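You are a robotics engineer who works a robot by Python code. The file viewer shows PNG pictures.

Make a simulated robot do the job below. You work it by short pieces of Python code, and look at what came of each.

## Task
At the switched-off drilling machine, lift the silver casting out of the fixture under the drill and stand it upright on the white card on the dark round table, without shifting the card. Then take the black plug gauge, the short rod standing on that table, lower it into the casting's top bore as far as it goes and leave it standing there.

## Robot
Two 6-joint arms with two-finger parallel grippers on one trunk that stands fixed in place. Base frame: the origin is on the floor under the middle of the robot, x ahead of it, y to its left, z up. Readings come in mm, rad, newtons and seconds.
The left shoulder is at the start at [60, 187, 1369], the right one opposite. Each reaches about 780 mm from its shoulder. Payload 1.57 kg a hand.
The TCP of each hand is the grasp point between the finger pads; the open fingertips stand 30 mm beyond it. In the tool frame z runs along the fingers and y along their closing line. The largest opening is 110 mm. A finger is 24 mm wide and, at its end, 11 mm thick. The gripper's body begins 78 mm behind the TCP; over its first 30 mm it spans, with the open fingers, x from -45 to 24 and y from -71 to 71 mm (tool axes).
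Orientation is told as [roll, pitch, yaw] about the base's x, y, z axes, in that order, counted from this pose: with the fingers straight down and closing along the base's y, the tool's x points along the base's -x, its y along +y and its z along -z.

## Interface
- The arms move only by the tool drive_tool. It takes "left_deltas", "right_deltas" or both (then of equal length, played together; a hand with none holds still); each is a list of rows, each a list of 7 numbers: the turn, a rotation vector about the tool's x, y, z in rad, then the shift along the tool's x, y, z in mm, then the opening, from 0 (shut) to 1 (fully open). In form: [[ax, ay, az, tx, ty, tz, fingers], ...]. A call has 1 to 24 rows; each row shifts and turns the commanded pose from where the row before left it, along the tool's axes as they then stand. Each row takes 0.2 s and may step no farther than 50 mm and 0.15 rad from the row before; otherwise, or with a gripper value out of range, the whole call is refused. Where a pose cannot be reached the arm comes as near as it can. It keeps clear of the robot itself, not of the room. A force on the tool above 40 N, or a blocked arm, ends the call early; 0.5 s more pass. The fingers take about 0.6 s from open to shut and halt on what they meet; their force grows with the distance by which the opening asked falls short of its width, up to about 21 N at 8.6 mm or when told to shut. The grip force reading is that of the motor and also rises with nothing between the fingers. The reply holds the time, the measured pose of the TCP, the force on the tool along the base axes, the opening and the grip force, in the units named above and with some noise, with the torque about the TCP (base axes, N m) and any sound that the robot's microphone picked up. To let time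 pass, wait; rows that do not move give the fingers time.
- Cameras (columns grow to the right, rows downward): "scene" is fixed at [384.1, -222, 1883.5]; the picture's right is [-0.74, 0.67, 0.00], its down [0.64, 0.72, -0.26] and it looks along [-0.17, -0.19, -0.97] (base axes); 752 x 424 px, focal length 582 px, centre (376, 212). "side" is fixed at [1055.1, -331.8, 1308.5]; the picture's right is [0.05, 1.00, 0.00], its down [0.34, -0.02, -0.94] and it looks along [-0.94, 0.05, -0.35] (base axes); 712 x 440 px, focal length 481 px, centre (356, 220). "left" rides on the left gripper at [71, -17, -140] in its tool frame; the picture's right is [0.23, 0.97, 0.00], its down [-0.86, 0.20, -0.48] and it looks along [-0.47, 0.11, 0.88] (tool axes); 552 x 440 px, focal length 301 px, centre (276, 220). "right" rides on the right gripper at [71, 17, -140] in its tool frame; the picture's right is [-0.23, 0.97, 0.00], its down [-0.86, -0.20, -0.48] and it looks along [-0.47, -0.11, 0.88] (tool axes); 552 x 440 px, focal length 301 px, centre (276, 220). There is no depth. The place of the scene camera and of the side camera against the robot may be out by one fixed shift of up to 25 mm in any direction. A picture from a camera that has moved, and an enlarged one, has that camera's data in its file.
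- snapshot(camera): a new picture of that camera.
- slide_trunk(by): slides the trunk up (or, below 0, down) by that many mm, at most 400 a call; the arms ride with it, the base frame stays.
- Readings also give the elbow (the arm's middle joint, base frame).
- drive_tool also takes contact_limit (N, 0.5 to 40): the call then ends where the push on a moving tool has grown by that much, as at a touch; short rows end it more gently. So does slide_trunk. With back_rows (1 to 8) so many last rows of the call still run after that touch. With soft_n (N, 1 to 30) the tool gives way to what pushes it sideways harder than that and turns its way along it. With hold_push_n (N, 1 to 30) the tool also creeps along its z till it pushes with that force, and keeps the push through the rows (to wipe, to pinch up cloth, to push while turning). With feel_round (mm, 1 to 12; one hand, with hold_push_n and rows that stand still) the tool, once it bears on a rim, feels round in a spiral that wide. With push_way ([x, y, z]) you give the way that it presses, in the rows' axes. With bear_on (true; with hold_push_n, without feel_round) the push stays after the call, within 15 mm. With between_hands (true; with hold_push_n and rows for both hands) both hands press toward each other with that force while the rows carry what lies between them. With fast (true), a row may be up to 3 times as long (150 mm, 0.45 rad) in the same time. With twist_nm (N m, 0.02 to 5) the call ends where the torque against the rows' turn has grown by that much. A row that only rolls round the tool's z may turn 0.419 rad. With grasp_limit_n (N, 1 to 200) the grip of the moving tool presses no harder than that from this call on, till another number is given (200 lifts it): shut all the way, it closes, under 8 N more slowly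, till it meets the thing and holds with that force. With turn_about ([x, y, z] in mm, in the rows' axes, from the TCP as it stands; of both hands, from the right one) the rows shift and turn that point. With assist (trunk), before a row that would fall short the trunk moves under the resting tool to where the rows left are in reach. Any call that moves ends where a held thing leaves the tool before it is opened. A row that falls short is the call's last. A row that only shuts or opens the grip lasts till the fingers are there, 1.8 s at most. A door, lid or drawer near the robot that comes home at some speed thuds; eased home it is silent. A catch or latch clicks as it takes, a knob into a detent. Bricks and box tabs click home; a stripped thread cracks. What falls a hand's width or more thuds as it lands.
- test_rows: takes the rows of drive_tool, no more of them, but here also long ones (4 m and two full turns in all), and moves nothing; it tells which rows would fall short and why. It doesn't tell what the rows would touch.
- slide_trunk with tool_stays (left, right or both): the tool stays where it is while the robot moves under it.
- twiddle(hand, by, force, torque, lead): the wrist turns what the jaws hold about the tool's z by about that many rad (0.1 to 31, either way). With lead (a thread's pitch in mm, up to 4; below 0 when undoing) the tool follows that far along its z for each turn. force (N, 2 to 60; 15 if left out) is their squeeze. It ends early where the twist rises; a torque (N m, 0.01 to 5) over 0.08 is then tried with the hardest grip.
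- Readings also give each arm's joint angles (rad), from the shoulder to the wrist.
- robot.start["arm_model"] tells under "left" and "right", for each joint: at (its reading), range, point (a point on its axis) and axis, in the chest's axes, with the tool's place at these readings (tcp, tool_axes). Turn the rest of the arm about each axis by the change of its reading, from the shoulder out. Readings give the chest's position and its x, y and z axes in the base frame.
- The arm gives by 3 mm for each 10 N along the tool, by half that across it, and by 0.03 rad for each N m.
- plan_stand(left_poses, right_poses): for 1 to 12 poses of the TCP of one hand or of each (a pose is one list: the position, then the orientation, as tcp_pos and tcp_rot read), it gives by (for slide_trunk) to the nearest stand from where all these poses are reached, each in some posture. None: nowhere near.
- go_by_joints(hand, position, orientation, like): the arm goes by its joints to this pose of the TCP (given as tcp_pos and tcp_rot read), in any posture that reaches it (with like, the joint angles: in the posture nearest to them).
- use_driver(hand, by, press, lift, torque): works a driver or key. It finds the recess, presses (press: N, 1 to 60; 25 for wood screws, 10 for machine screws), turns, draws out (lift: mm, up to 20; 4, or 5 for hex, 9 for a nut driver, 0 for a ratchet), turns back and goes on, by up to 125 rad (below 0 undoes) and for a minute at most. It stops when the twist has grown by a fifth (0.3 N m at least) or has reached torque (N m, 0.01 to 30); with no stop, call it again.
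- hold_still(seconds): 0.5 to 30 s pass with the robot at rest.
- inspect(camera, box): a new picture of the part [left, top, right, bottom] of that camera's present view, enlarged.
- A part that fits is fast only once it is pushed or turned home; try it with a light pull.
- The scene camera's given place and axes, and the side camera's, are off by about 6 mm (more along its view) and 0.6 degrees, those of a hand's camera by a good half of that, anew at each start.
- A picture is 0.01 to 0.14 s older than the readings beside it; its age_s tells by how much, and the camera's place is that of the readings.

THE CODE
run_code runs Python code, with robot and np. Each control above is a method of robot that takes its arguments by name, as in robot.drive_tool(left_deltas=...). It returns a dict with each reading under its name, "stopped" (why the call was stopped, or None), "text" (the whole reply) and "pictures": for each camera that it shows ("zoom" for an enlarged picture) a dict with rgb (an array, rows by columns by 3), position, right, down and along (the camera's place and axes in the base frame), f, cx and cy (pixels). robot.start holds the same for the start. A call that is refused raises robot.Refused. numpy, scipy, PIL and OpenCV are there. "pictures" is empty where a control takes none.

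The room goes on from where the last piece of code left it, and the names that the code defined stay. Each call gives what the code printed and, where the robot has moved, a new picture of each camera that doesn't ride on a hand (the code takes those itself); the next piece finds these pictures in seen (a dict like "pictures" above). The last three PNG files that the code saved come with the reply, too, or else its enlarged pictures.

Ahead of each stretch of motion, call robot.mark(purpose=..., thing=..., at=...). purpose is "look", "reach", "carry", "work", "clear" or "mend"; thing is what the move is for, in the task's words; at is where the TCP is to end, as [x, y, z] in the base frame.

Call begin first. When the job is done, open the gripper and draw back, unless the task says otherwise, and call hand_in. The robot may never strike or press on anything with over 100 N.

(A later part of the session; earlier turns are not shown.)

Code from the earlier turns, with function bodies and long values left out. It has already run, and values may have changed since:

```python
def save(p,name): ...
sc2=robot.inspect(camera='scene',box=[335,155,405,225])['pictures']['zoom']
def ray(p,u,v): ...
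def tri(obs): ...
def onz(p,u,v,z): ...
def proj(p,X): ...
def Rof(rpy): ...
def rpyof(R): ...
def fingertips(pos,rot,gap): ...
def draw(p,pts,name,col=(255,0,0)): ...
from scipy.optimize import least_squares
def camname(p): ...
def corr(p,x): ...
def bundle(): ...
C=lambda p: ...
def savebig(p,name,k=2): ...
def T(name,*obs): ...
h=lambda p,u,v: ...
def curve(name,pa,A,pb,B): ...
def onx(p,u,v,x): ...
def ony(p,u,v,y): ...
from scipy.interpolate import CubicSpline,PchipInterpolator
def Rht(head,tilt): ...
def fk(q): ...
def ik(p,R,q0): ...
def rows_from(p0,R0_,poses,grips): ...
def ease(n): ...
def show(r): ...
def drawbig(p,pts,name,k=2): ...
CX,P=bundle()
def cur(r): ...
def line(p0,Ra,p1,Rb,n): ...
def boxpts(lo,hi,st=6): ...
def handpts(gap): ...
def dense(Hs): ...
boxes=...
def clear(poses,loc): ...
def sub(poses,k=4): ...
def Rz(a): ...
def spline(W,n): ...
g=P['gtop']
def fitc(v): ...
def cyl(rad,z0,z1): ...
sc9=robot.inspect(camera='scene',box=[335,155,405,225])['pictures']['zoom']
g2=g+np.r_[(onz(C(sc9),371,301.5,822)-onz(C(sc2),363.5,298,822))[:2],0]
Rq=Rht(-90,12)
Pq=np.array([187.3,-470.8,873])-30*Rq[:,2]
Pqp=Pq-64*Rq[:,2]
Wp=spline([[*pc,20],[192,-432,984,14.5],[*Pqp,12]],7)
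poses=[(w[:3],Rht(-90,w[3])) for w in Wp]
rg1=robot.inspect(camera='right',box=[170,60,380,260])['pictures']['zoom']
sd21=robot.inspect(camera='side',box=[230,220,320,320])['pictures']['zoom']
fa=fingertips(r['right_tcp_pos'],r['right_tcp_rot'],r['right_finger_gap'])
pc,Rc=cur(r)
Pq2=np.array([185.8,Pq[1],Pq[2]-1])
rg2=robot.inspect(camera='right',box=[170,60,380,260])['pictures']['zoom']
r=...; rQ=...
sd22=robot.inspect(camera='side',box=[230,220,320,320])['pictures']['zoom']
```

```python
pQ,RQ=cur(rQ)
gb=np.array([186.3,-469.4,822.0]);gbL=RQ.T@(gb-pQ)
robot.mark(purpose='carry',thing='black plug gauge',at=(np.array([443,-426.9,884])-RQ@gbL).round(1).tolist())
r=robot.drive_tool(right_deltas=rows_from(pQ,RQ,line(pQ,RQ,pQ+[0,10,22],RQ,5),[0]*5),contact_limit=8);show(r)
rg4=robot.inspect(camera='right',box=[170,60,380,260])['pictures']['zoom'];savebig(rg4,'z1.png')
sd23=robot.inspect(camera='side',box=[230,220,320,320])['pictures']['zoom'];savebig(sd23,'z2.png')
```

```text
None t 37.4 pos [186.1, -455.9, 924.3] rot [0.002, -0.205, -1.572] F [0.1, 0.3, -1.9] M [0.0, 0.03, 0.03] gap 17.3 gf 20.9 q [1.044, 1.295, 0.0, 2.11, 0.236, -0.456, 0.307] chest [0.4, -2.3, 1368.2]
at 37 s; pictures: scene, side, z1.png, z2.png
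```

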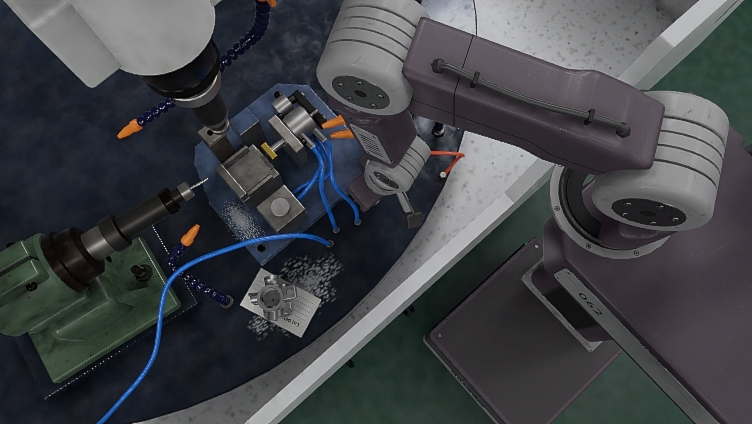

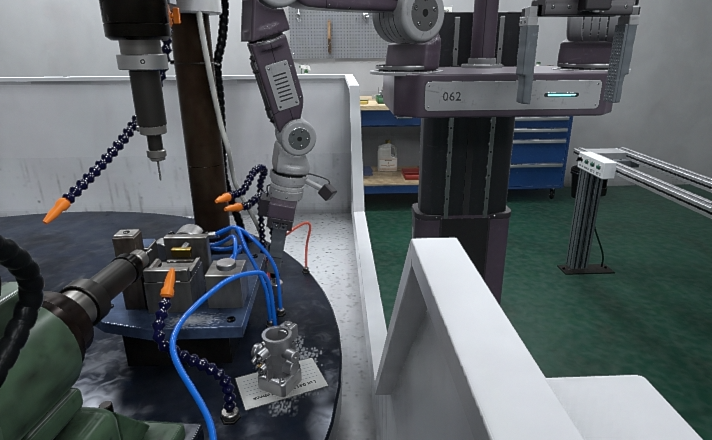

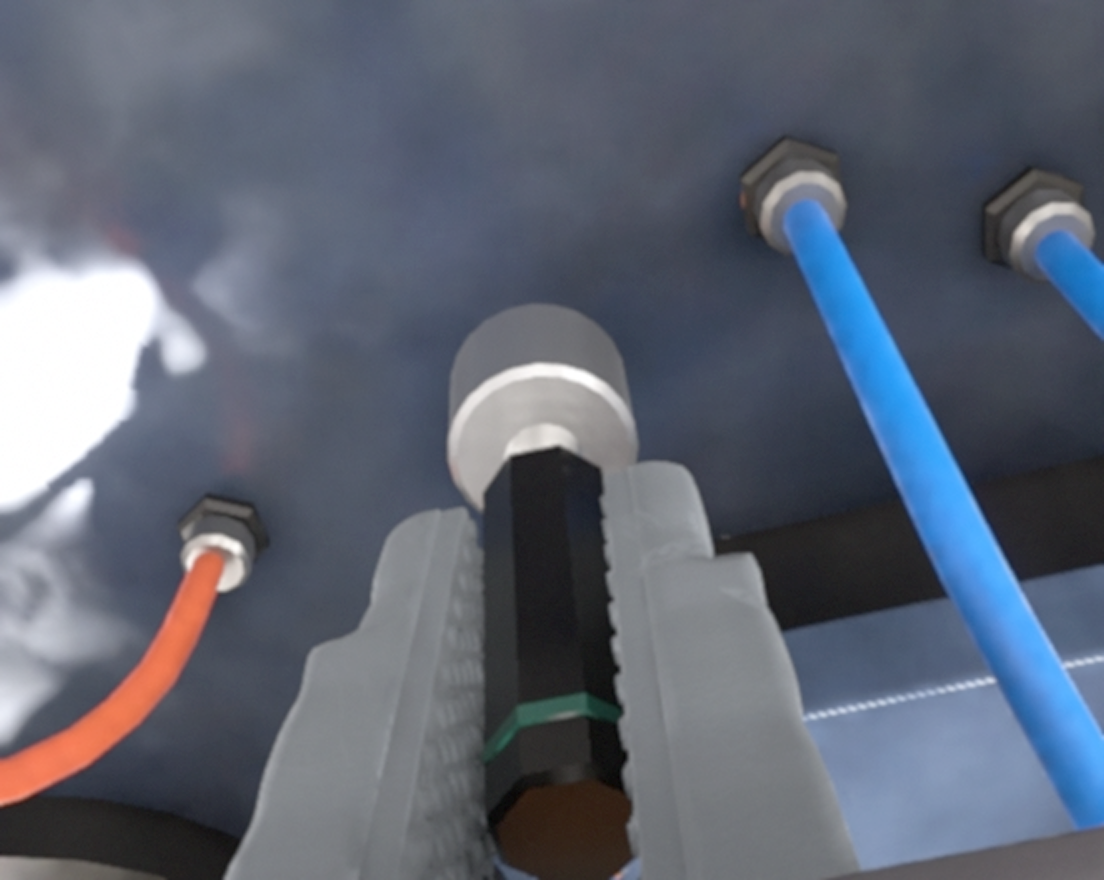

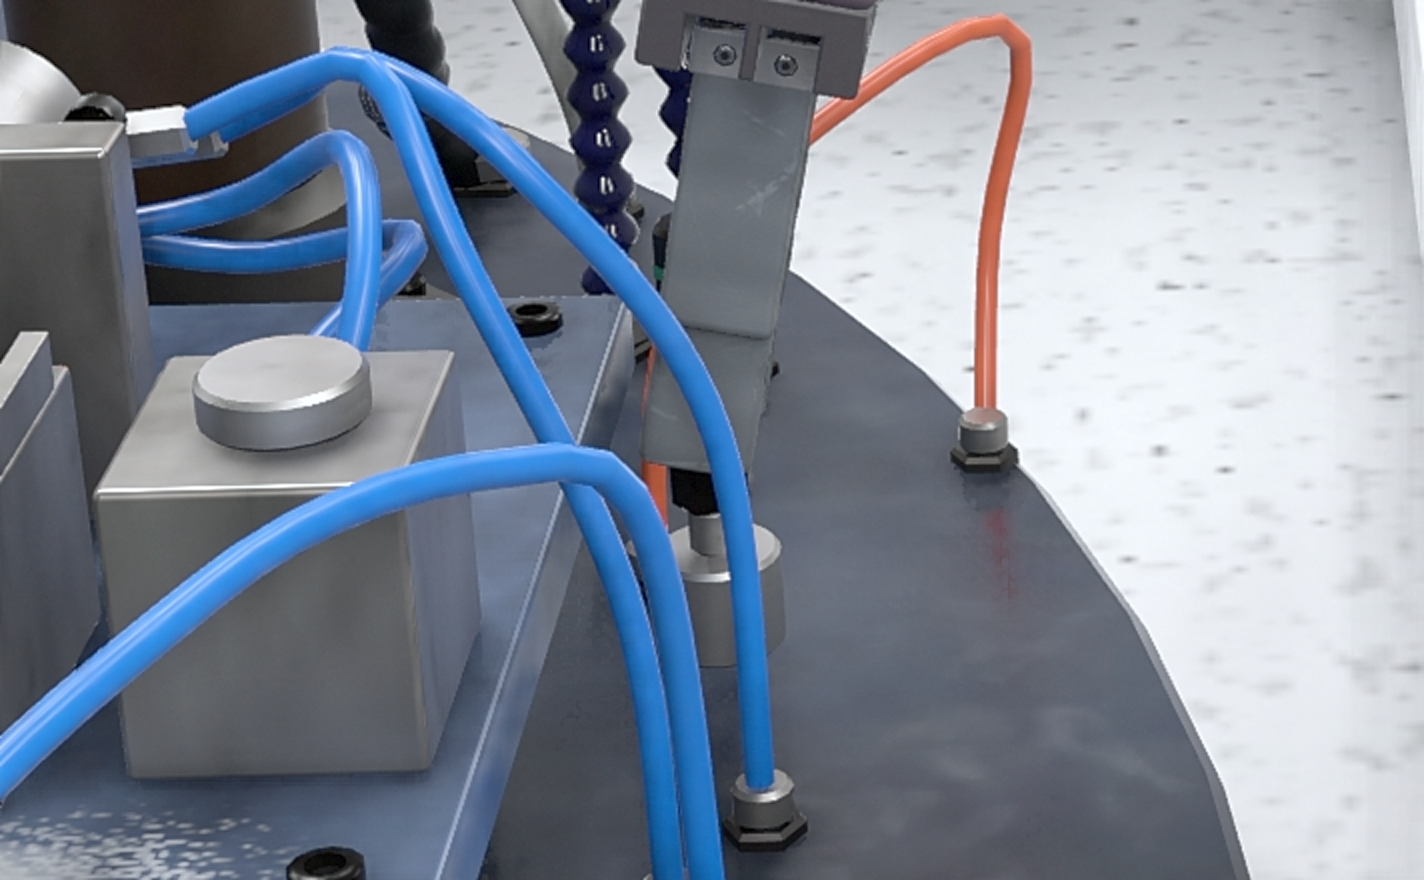

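```python
pc,Rc=cur(r)
gaugeL=(np.vstack([cyl(14.7,0,24),cyl(9,24,102)])+gb-pQ)@RQ
tgt=np.array([442.8,-426.9,921.0])
n=24
Wp=spline([pc+Rc@gbL,[192,-430,880],[240,-402,912],[330,-400,940],[412,-418,944],tgt],n)
poses=[(w-RQ@gbL,RQ) for w in Wp]
boxes['casting']=([398,-470,822],[475,-390,912])
c1_=clear(sub(poses),handpts(18));c2_=clear(sub(poses),gaugeL);print(c1_,c2_,sep='\n')
q=np.array(r['right_joint angles']);qs=[]
for p,R in poses: q,e=ik(p,R,q);qs.append(q)
print(np.array(qs).round(2)[::2],np.abs(np.diff(qs,axis=0)).max(),ik(p-[0,0,40],R,q)[0].round(2))
rows=rows_from(pc,Rc,poses,[0]*n)
t=robot.test_rows(right_deltas=rows)['text'];print(t)
if 'every row' in t and min(v for k,v in list(c1_.items())+list(c2_.items()) if k!='plate')>8 and np.abs(np.diff(qs,axis=0)).max()<0.35:
    r=robot.drive_tool(right_deltas=rows);show(r);print(poses[-1][0])
    rf1=robot.inspect(camera='right',box=[170,60,380,260])['pictures']['zoom']
    sd19=robot.inspect(camera='side',box=[225,275,325,365])['pictures']['zoom']
    sc8=robot.inspect(camera='scene',box=[225,250,335,350])['pictures']['zoom']
    savebig(rf1,'z1.png');savebig(sd19,'z2.png');savebig(sc8,'z3.png')
```

```text
{'h1': 21.8, 'h2': 47.9, 'h3': 52.4, 'loc2': 27.9, 'loc1': 51.5, 'loc3': 112.9, 'red': 59.4, 'wall': 84.3, 'plate': 12.5, 'blk': 65.6, 'nest': 123.6, 'spindle': 148.7, 'casting': 57.6}
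{'h1': 24.9, 'h2': 50.7, 'h3': 33.6, 'loc2': 76.8, 'loc1': 107.5, 'loc3': 93.4, 'red': 53.5, 'wall': 90.3, 'plate': 16.6, 'blk': 67.2, 'nest': 138.6, 'spindle': 192.4, 'casting': 9.0}
[[ 1.04  1.28  0.    2.12  0.24 -0.45  0.31]
 [ 1.01  1.24  0.    2.19  0.24 -0.47  0.34]
 [ 0.96  1.18  0.    2.27  0.25 -0.49  0.38]
 [ 0.87  1.12  0.    2.33  0.29 -0.48  0.44]
 [ 0.73  1.05  0.    2.32  0.41 -0.4   0.45]
 [ 0.65  0.99  0.    2.25  0.63 -0.28  0.3 ]
 [ 0.57  0.96  0.    2.15  1.15 -0.19 -0.15]
 [ 0.51  0.97  0.    2.02  1.86 -0.19 -0.82]
 [ 0.48  1.    0.    1.86  2.35 -0.26 -1.29]
 [ 0.47  1.04  0.    1.71  2.57 -0.34 -1.5 ]
 [ 0.46  1.1   0.    1.59  2.65 -0.4  -1.58]
 [ 0.45  1.17  0.    1.49  2.69 -0.43 -1.61]] 0.3650354516333245 [ 0.45  1.31  0.    1.38  2.66 -0.41 -1.58]
every row is in reach
at 37 s; pictures: scene, side
```

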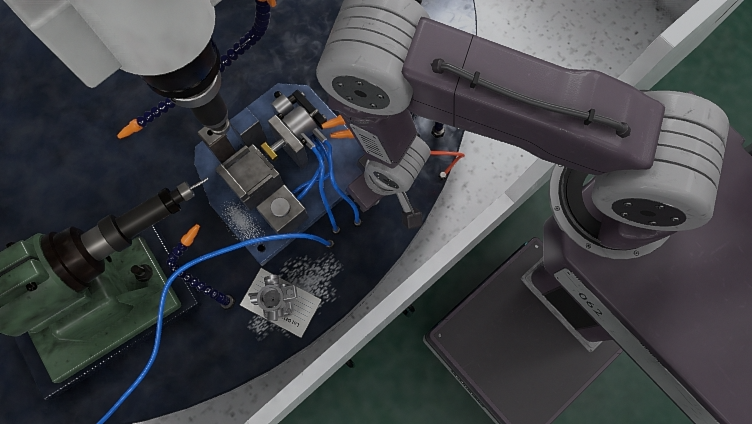

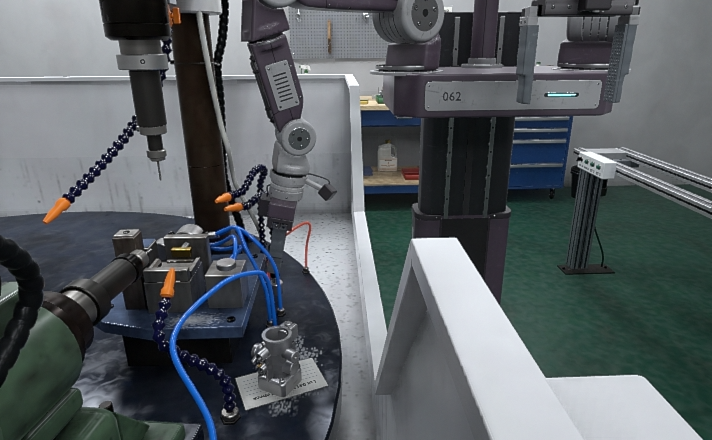

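```python
Wd=np.vstack([pc+Rc@gbL,spline([pc+Rc@gbL,[192,-430,880],[240,-402,912],[330,-400,940],[412,-418,944],tgt],120)])
q=np.array(r['right_joint angles']);qs=[]
for w in Wd: q,e=ik(w-RQ@gbL,RQ,q);qs.append(q)
qs=np.array(qs)
ds=np.hypot(np.linalg.norm(np.diff(Wd,axis=0),axis=1),110*np.abs(np.diff(qs[:,4])));s=np.r_[0,np.cumsum(ds)]
v=np.minimum(1,np.minimum((np.arange(n)+1)/4,(n-np.arange(n))/4.5));u=np.cumsum(v)/v.sum()*s[-1]
Wp=PchipInterpolator(s,Wd)(u);qq=PchipInterpolator(s,qs)(u)
print(np.abs(np.diff(qq,axis=0)).max(),np.linalg.norm(np.diff(Wp,axis=0),axis=1).round())
poses=[(w-RQ@gbL,RQ) for w in Wp]
rows=rows_from(pc,Rc,poses,[0]*n)
t=robot.test_rows(right_deltas=rows)['text'];print(t)
if 'every row' in t:
    r=robot.drive_tool(right_deltas=rows);show(r);print(poses[-1][0])
    rf1=robot.inspect(camera='right',box=[170,40,380,240])['pictures']['zoom']
    sd19=robot.inspect(camera='side',box=[225,275,325,365])['pictures']['zoom']
    sc8=robot.inspect(camera='scene',box=[225,250,335,350])['pictures']['zoom']
    savebig(rf1,'z1.png');savebig(sd19,'z2.png');savebig(sc8,'z3.png')
```

```text
0.1855441177716597 [11. 17. 22. 22. 21. 20. 19. 16. 14. 12. 10.  9.  9.  9. 10. 11. 13. 16. 18. 18. 14. 10.  5.]
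every row is in reach
None t 42.7 pos [443.8, -422.2, 1002.6] rot [0.002, -0.206, -1.575] F [-0.2, 0.6, -2.3] M [0.0, -0.01, 0.01] gap 17.3 gf 20.7 q [0.445, 1.176, 0.0, 1.48, 2.684, -0.433, -1.602] chest [2.7, -2.7, 1369.7]
[ 442.7 -422.1 1001.4]
at 43 s; pictures: scene, side, z1.png, z2.png, z3.png
```

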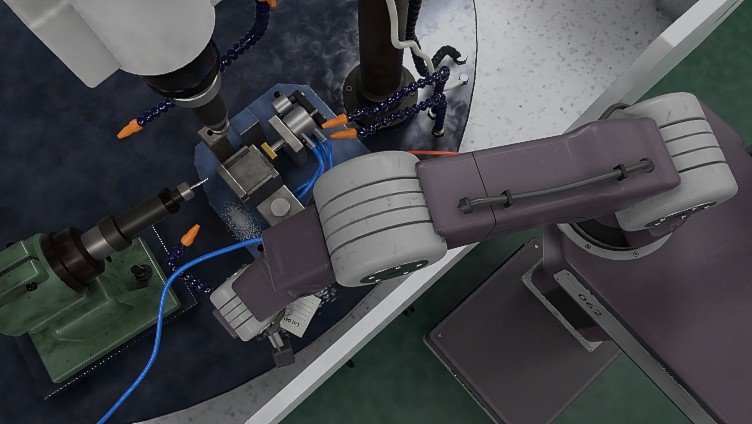

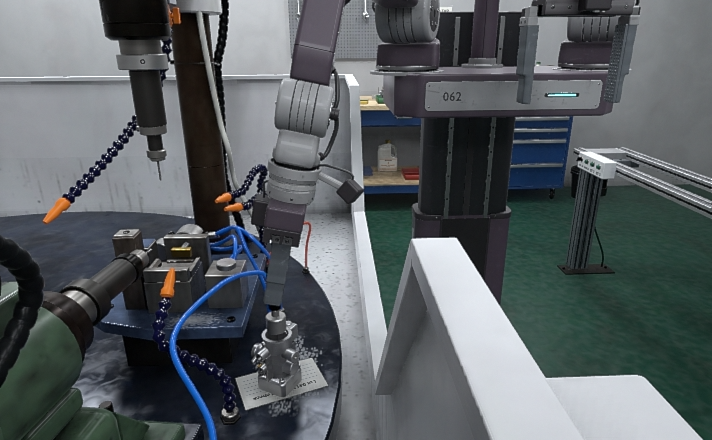

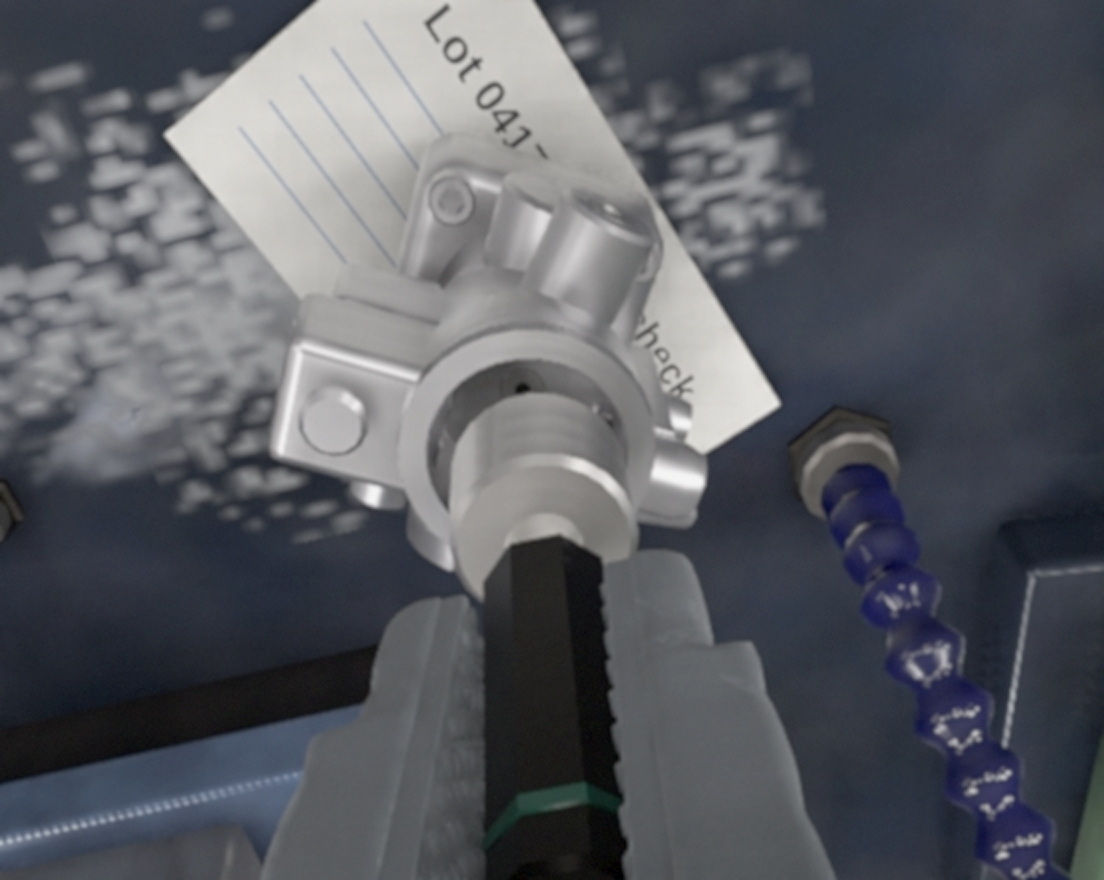

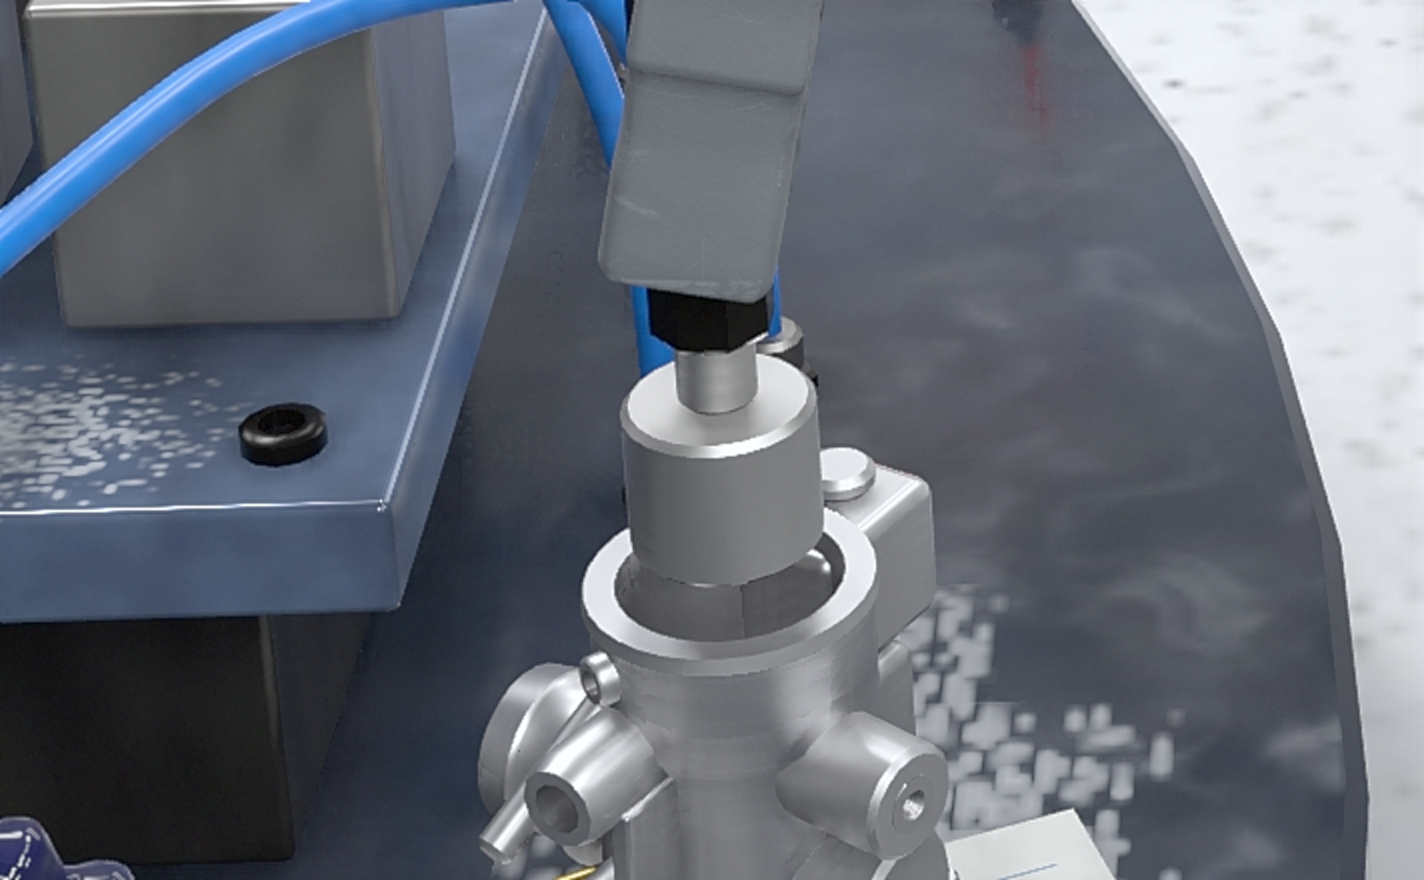

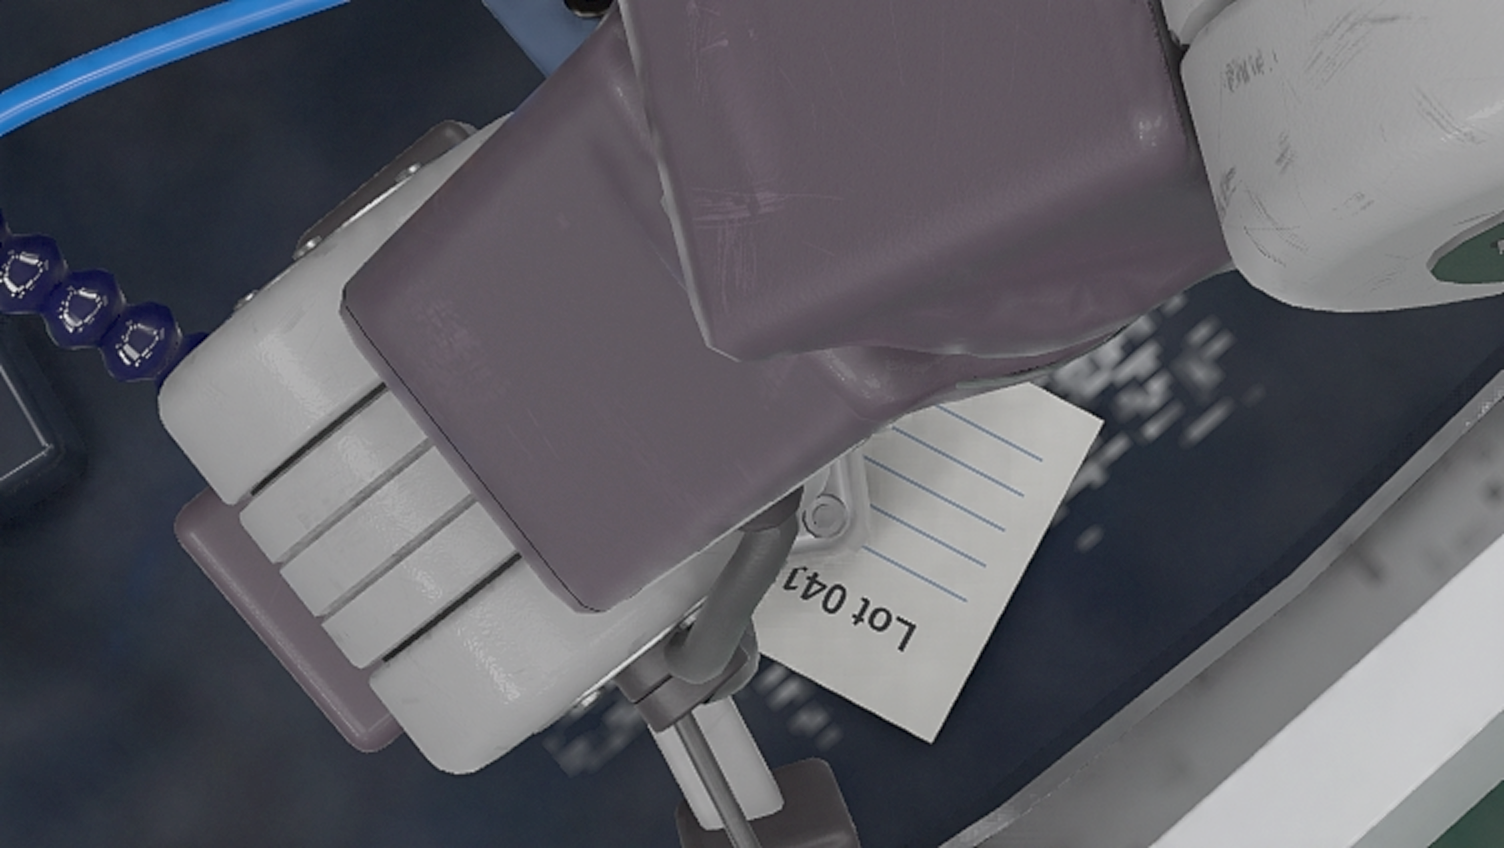

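```python
def circfit(obs,x0):
    # obs: (picture,[(u,v)..] in 2x pixels); horizontal circle centre and radius
    def f(x):
        out=[]
        for p,uv in obs:
            cp=C(p)
            for u,v in uv:
                o,d=ray(cp,u/2,v/2);X=o+d*(x[2]-o[2])/d[2];out.append(np.hypot(*(X[:2]-x[:2]))-x[3])
        return out
    s=least_squares(f,x0);return s.x.round(2),np.abs(s.fun).max().round(2)
print('rim in',circfit([(sd19,[(614,588),(625,614),(670,637),(730,641),(790,626),(830,598),(845,566),(826,535)]),(rf1,[(427,455),(440,408),(480,371),(530,359),(580,371),(612,402),(625,440)])],[443,-427,912,17]))
print('plug bottom',circfit([(sd19,[(634,548),(660,574),(720,586),(780,573),(815,547)]),(rf1,[(458,440),(490,405),(540,393),(590,410),(618,442)])],[443,-427,922,14]))
print('plug top',circfit([(sd19,[(626,410),(660,440),(715,448),(775,430),(809,392),(780,361),(650,374)]),(rf1,[(456,530),(485,486),(540,466),(595,481),(630,520)])],[443,-427,946,14]))
```

```text
rim in (array([ 441.36, -427.09,  910.69,   17.36]), np.float64(0.52))
plug bottom (array([ 442.8 , -426.38,  919.71,   14.65]), np.float64(0.49))
plug top (array([ 442.95, -426.73,  942.66,   13.57]), np.float64(0.53))
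at 43 s; pictures: none, as the robot has not moved
```

```python
pc,Rc=cur(r);pH=pc.copy()
robot.mark(purpose='carry',thing='black plug gauge',at=(pc+[-1.4,-0.5,-36.5]).round(1).tolist())
dz=np.cumsum([2,2.5,2,2,2,2])
poses=[(pc+np.r_[np.array([-1.3,-0.5])*min(1,d/5),-d],Rc) for d in dz]
r=robot.drive_tool(right_deltas=rows_from(pc,Rc,poses,[0]*len(dz)),contact_limit=3);show(r)
rf2=robot.inspect(camera='right',box=[170,40,380,240])['pictures']['zoom']
sd24=robot.inspect(camera='side',box=[225,275,325,365])['pictures']['zoom']
savebig(rf2,'z1.png');savebig(sd24,'z2.png')
```

```text
None t 44.4 pos [442.7, -422.8, 987.8] rot [-0.001, -0.207, -1.572] F [-0.2, 0.1, -1.1] M [0.0, -0.02, -0.02] gap 17.3 gf 21.6 q [0.449, 1.216, 0.0, 1.461, 2.663, -0.414, -1.583] chest [2.8, -2.7, 1369.7]
at 44 s; pictures: scene, side, z1.png, z2.png
```

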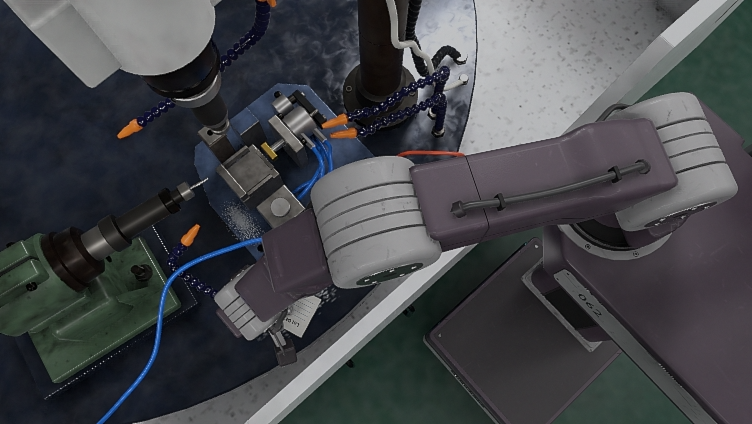

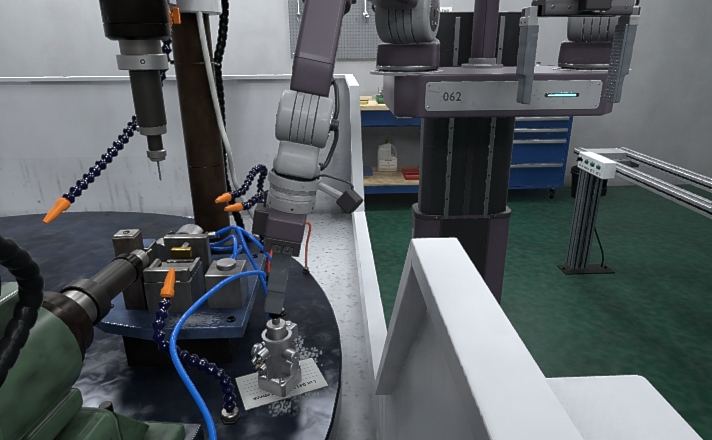

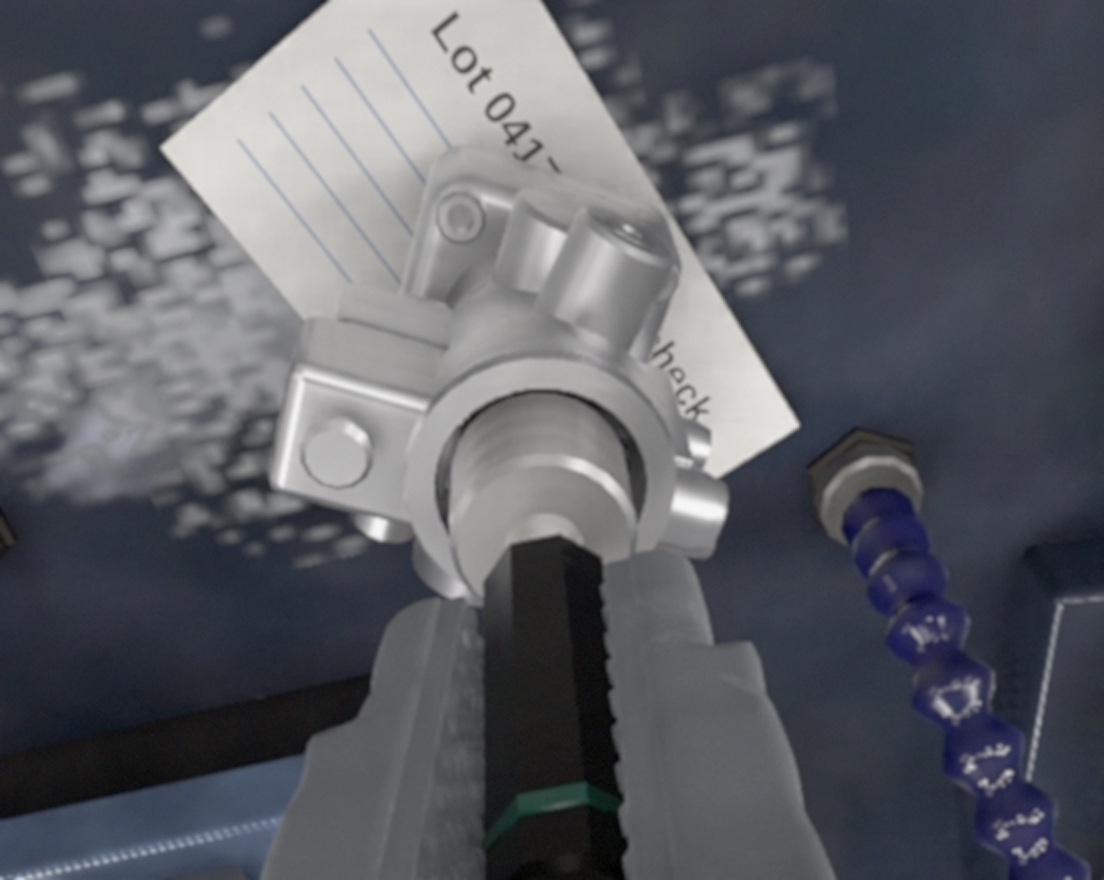

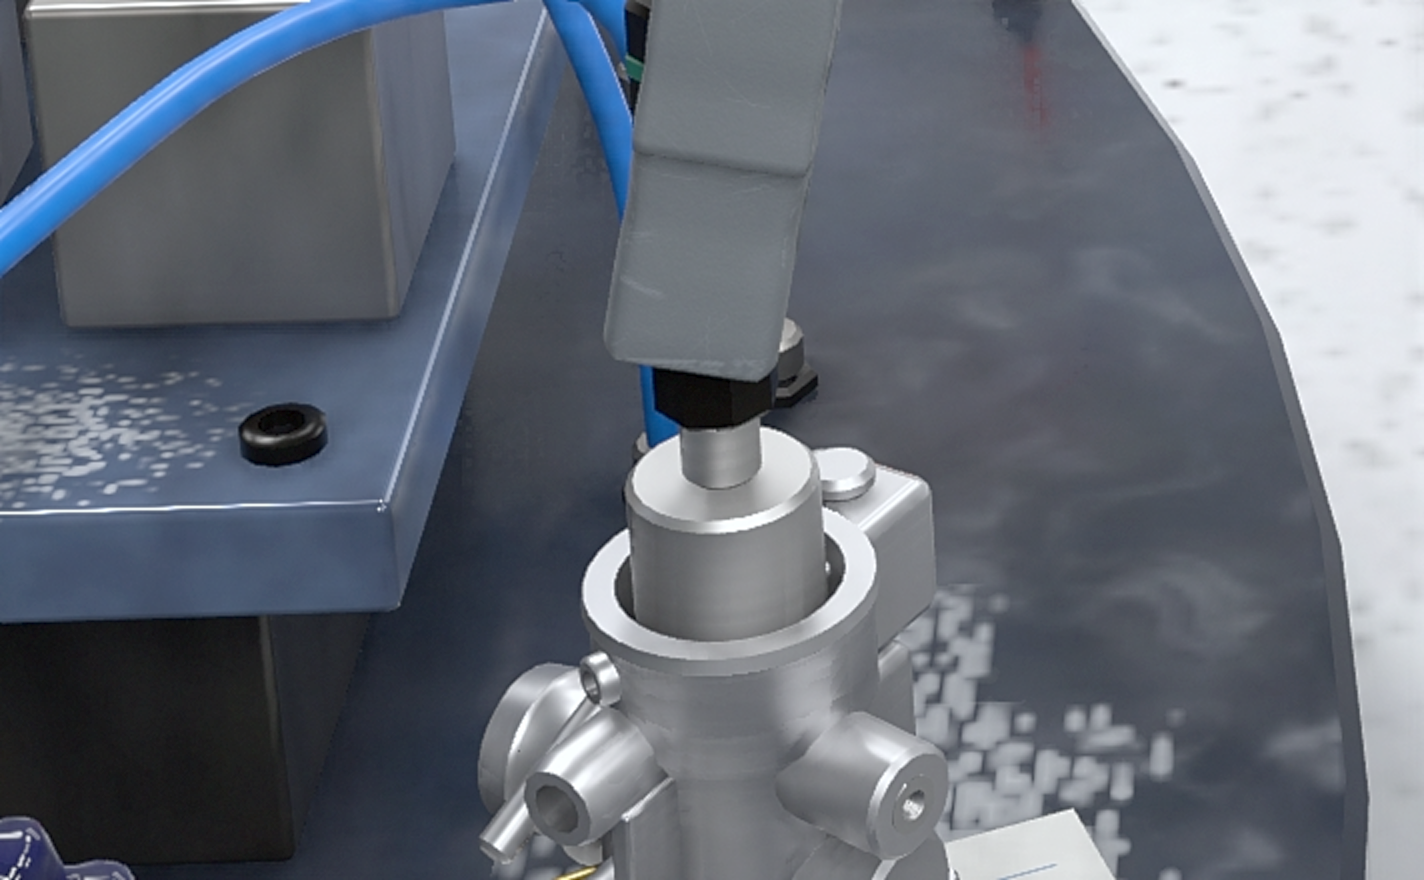

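```python
pc,Rc=cur(r)
dz=np.cumsum([2.5,3,3,3,3,2.5,1.5]+[0.8]*14)
poses=[(pc+[0,0,-d],Rc) for d in dz]
r=robot.drive_tool(right_deltas=rows_from(pc,Rc,poses,[0]*len(dz)),contact_limit=4);show(r)
p_,R_=cur(r);print('gauge bottom',p_+R_@gbL)
rf3=robot.inspect(camera='right',box=[170,40,380,240])['pictures']['zoom']
sd25=robot.inspect(camera='side',box=[215,310,345,430])['pictures']['zoom']
savebig(rf3,'z1.png');savebig(sd25,'z2.png')
```

```text
stopped in row 16 (right hand): the force on the tool changed by as much as was asked; the commanded pose now lies on the row's line, as far along as the tool got t 48.0 pos [442.1, -421.1, 965.3] rot [-0.001, -0.207, -1.572] F [0.2, 0.3, -1.6] M [-0.02, 0.0, 0.03] gap 17.3 gf 21.4 q [0.449, 1.283, 0.0, 1.414, 2.641, -0.394, -1.557] chest [2.9, -2.9, 1369.7]
gauge bottom [ 442.20940625 -426.06058058  884.9097601 ]
at 48 s; pictures: scene, side, z1.png, z2.png
```

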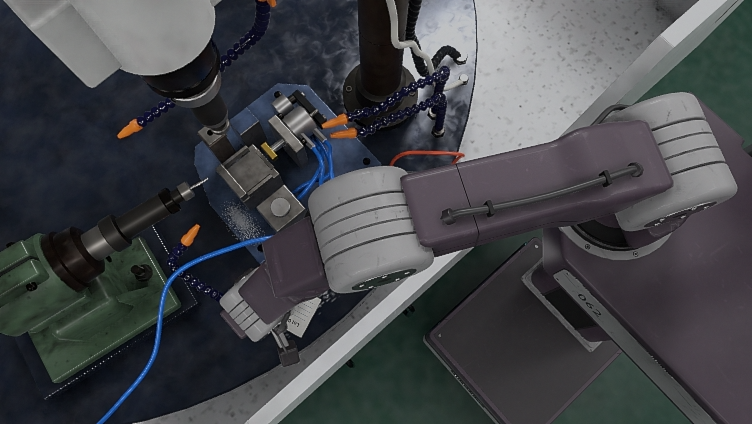

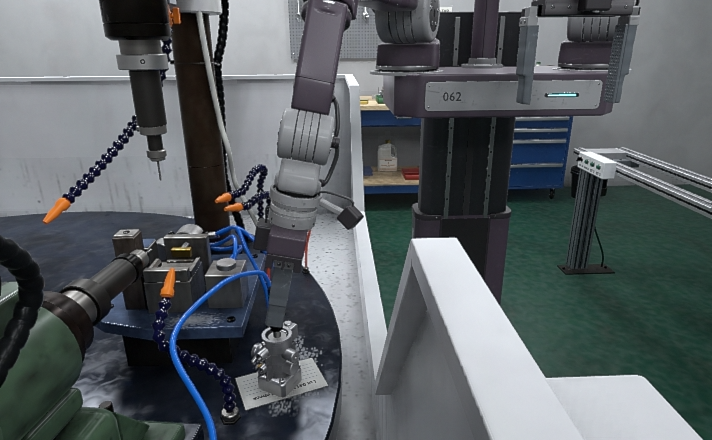

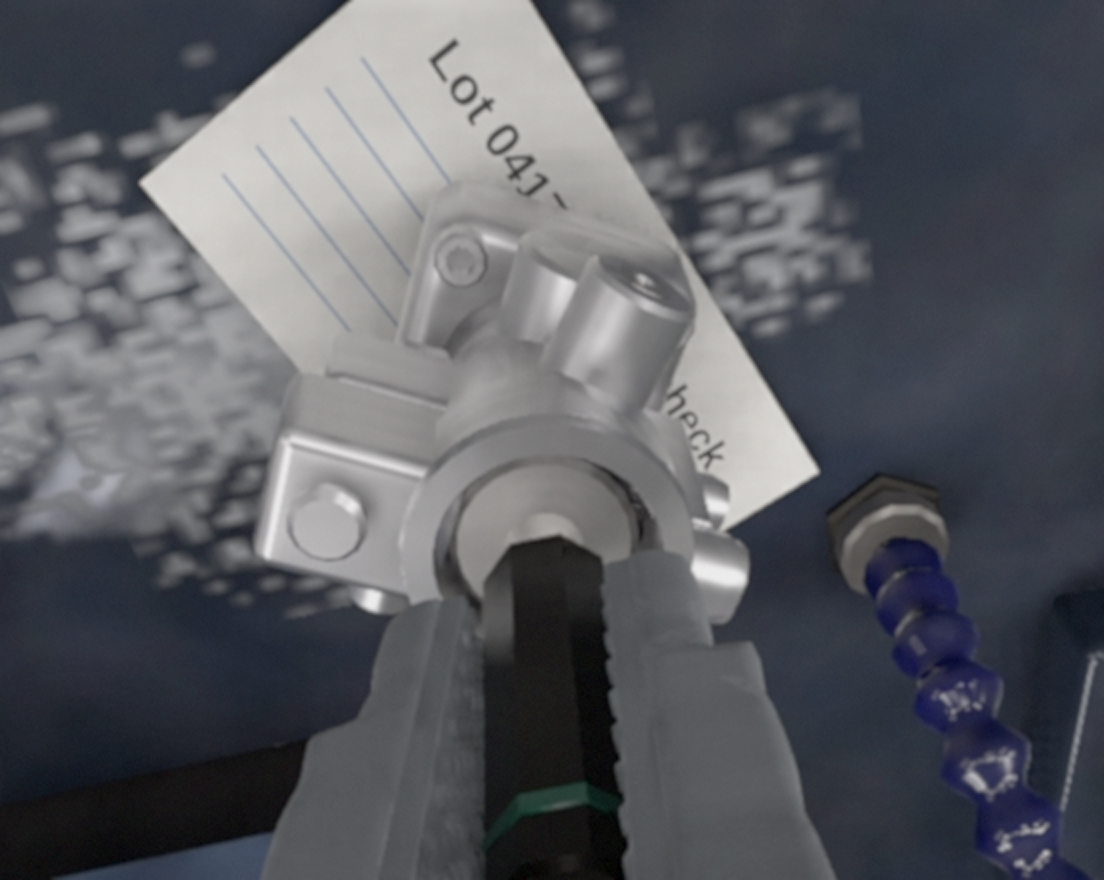

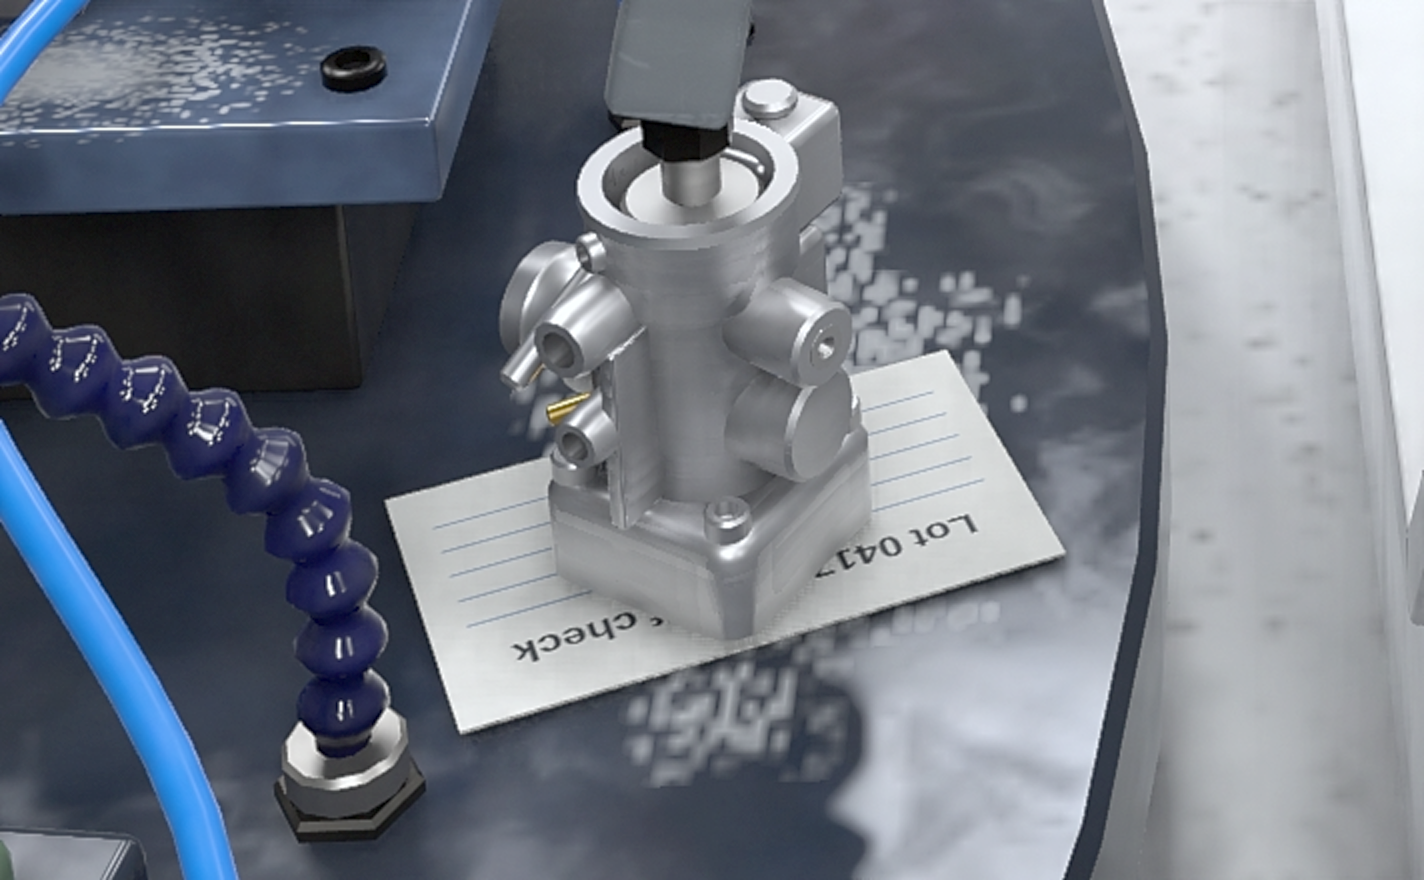

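```python
pc,Rc=cur(r)
pe=pc+np.array([0,24,110.])
robot.mark(purpose='clear',thing='black plug gauge',at=pe.round(1).tolist())
rows=[[0,0,0,0,0,0,24/110],[0,0,0,0,0,0,50/110]]+rows_from(pc,Rc,line(pc,Rc,pe,Rc,8),np.linspace(55,110,8)/110)
t=robot.test_rows(right_deltas=rows)['text'];print(t)
if 'every row' in t:
    r=robot.drive_tool(right_deltas=rows);show(r)
rh=robot.inspect(camera='right',box=[190,20,360,190])['pictures']['zoom']
sd26=robot.inspect(camera='side',box=[200,270,360,430])['pictures']['zoom']
savebig(rh,'z1.png');drawbig(sd26,[P[k] for k in ('c1','c2','c3','c4')],'z2.png')
```

```text
every row is in reach
None t 50.9 pos [442.0, -396.3, 1075.4] rot [0.0, -0.207, -1.569] F [-0.6, -0.1, -1.1] M [0.0, -0.01, 0.0] gap 109.9 gf 0.0 q [0.391, 0.941, 0.0, 1.644, 2.738, -0.508, -1.614] chest [2.2, -2.2, 1369.8]
at 51 s; pictures: scene, side, z1.png, z2.png
```

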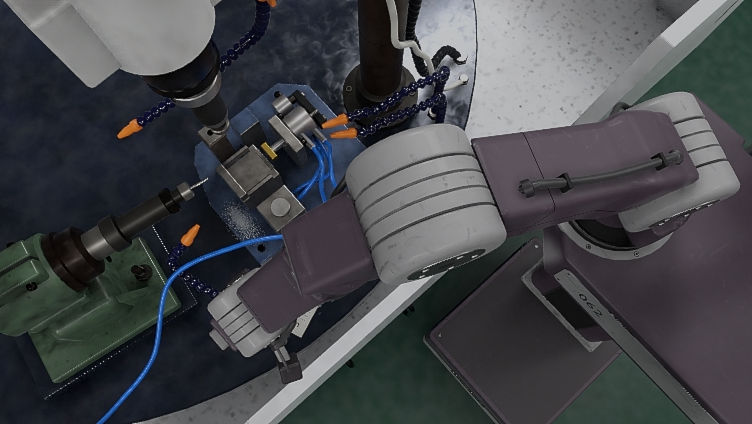

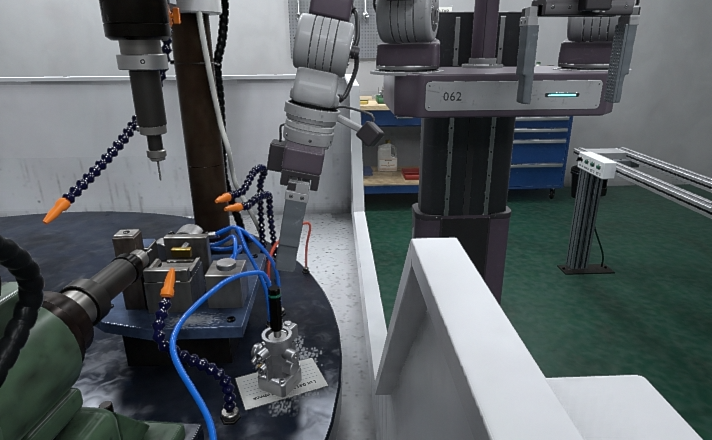

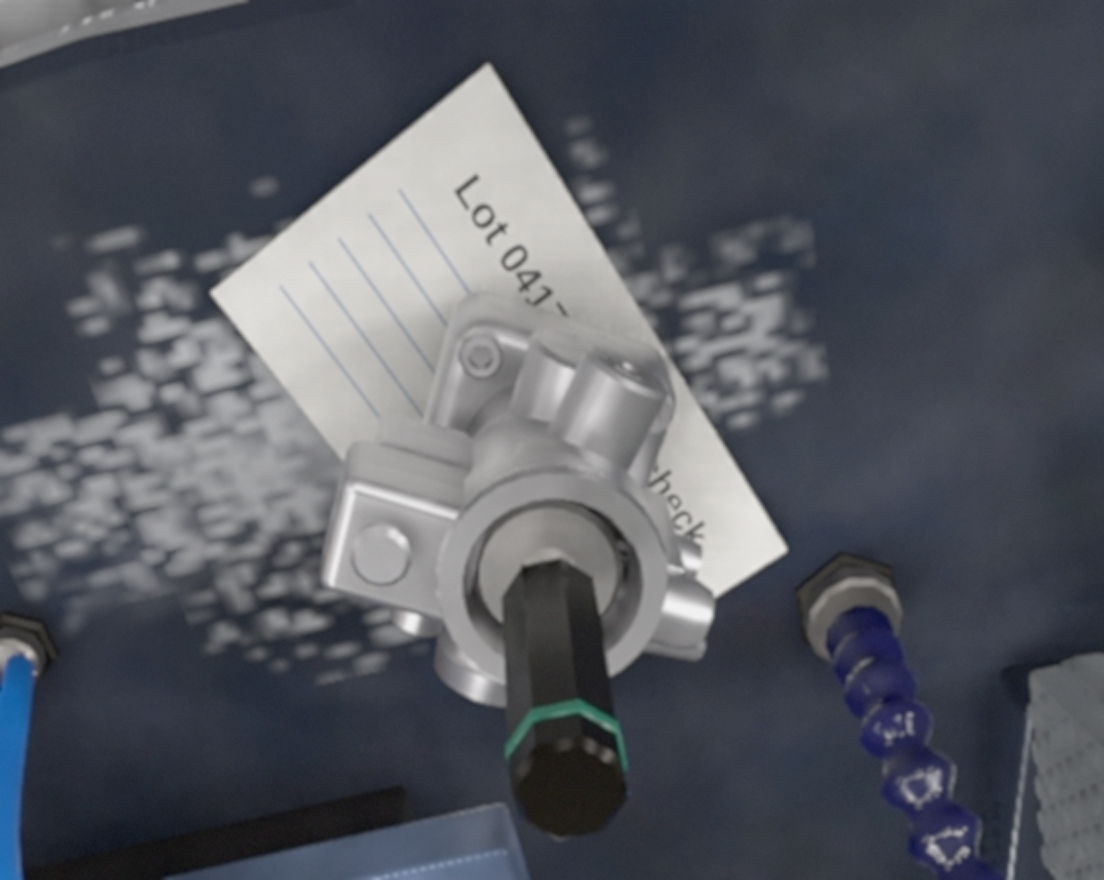

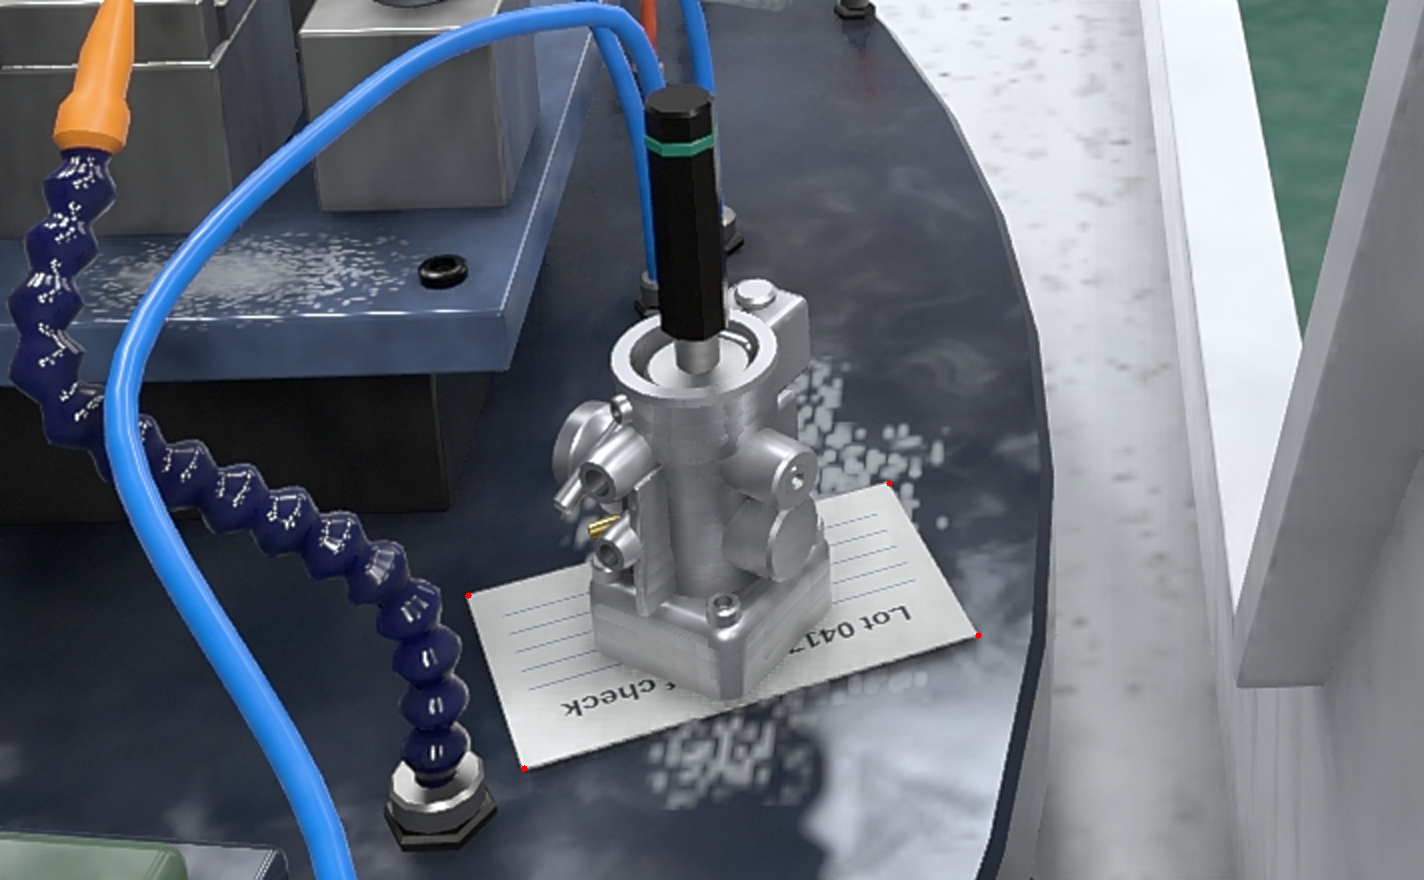

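Request:
hand_in()

```text
Handed in.
```

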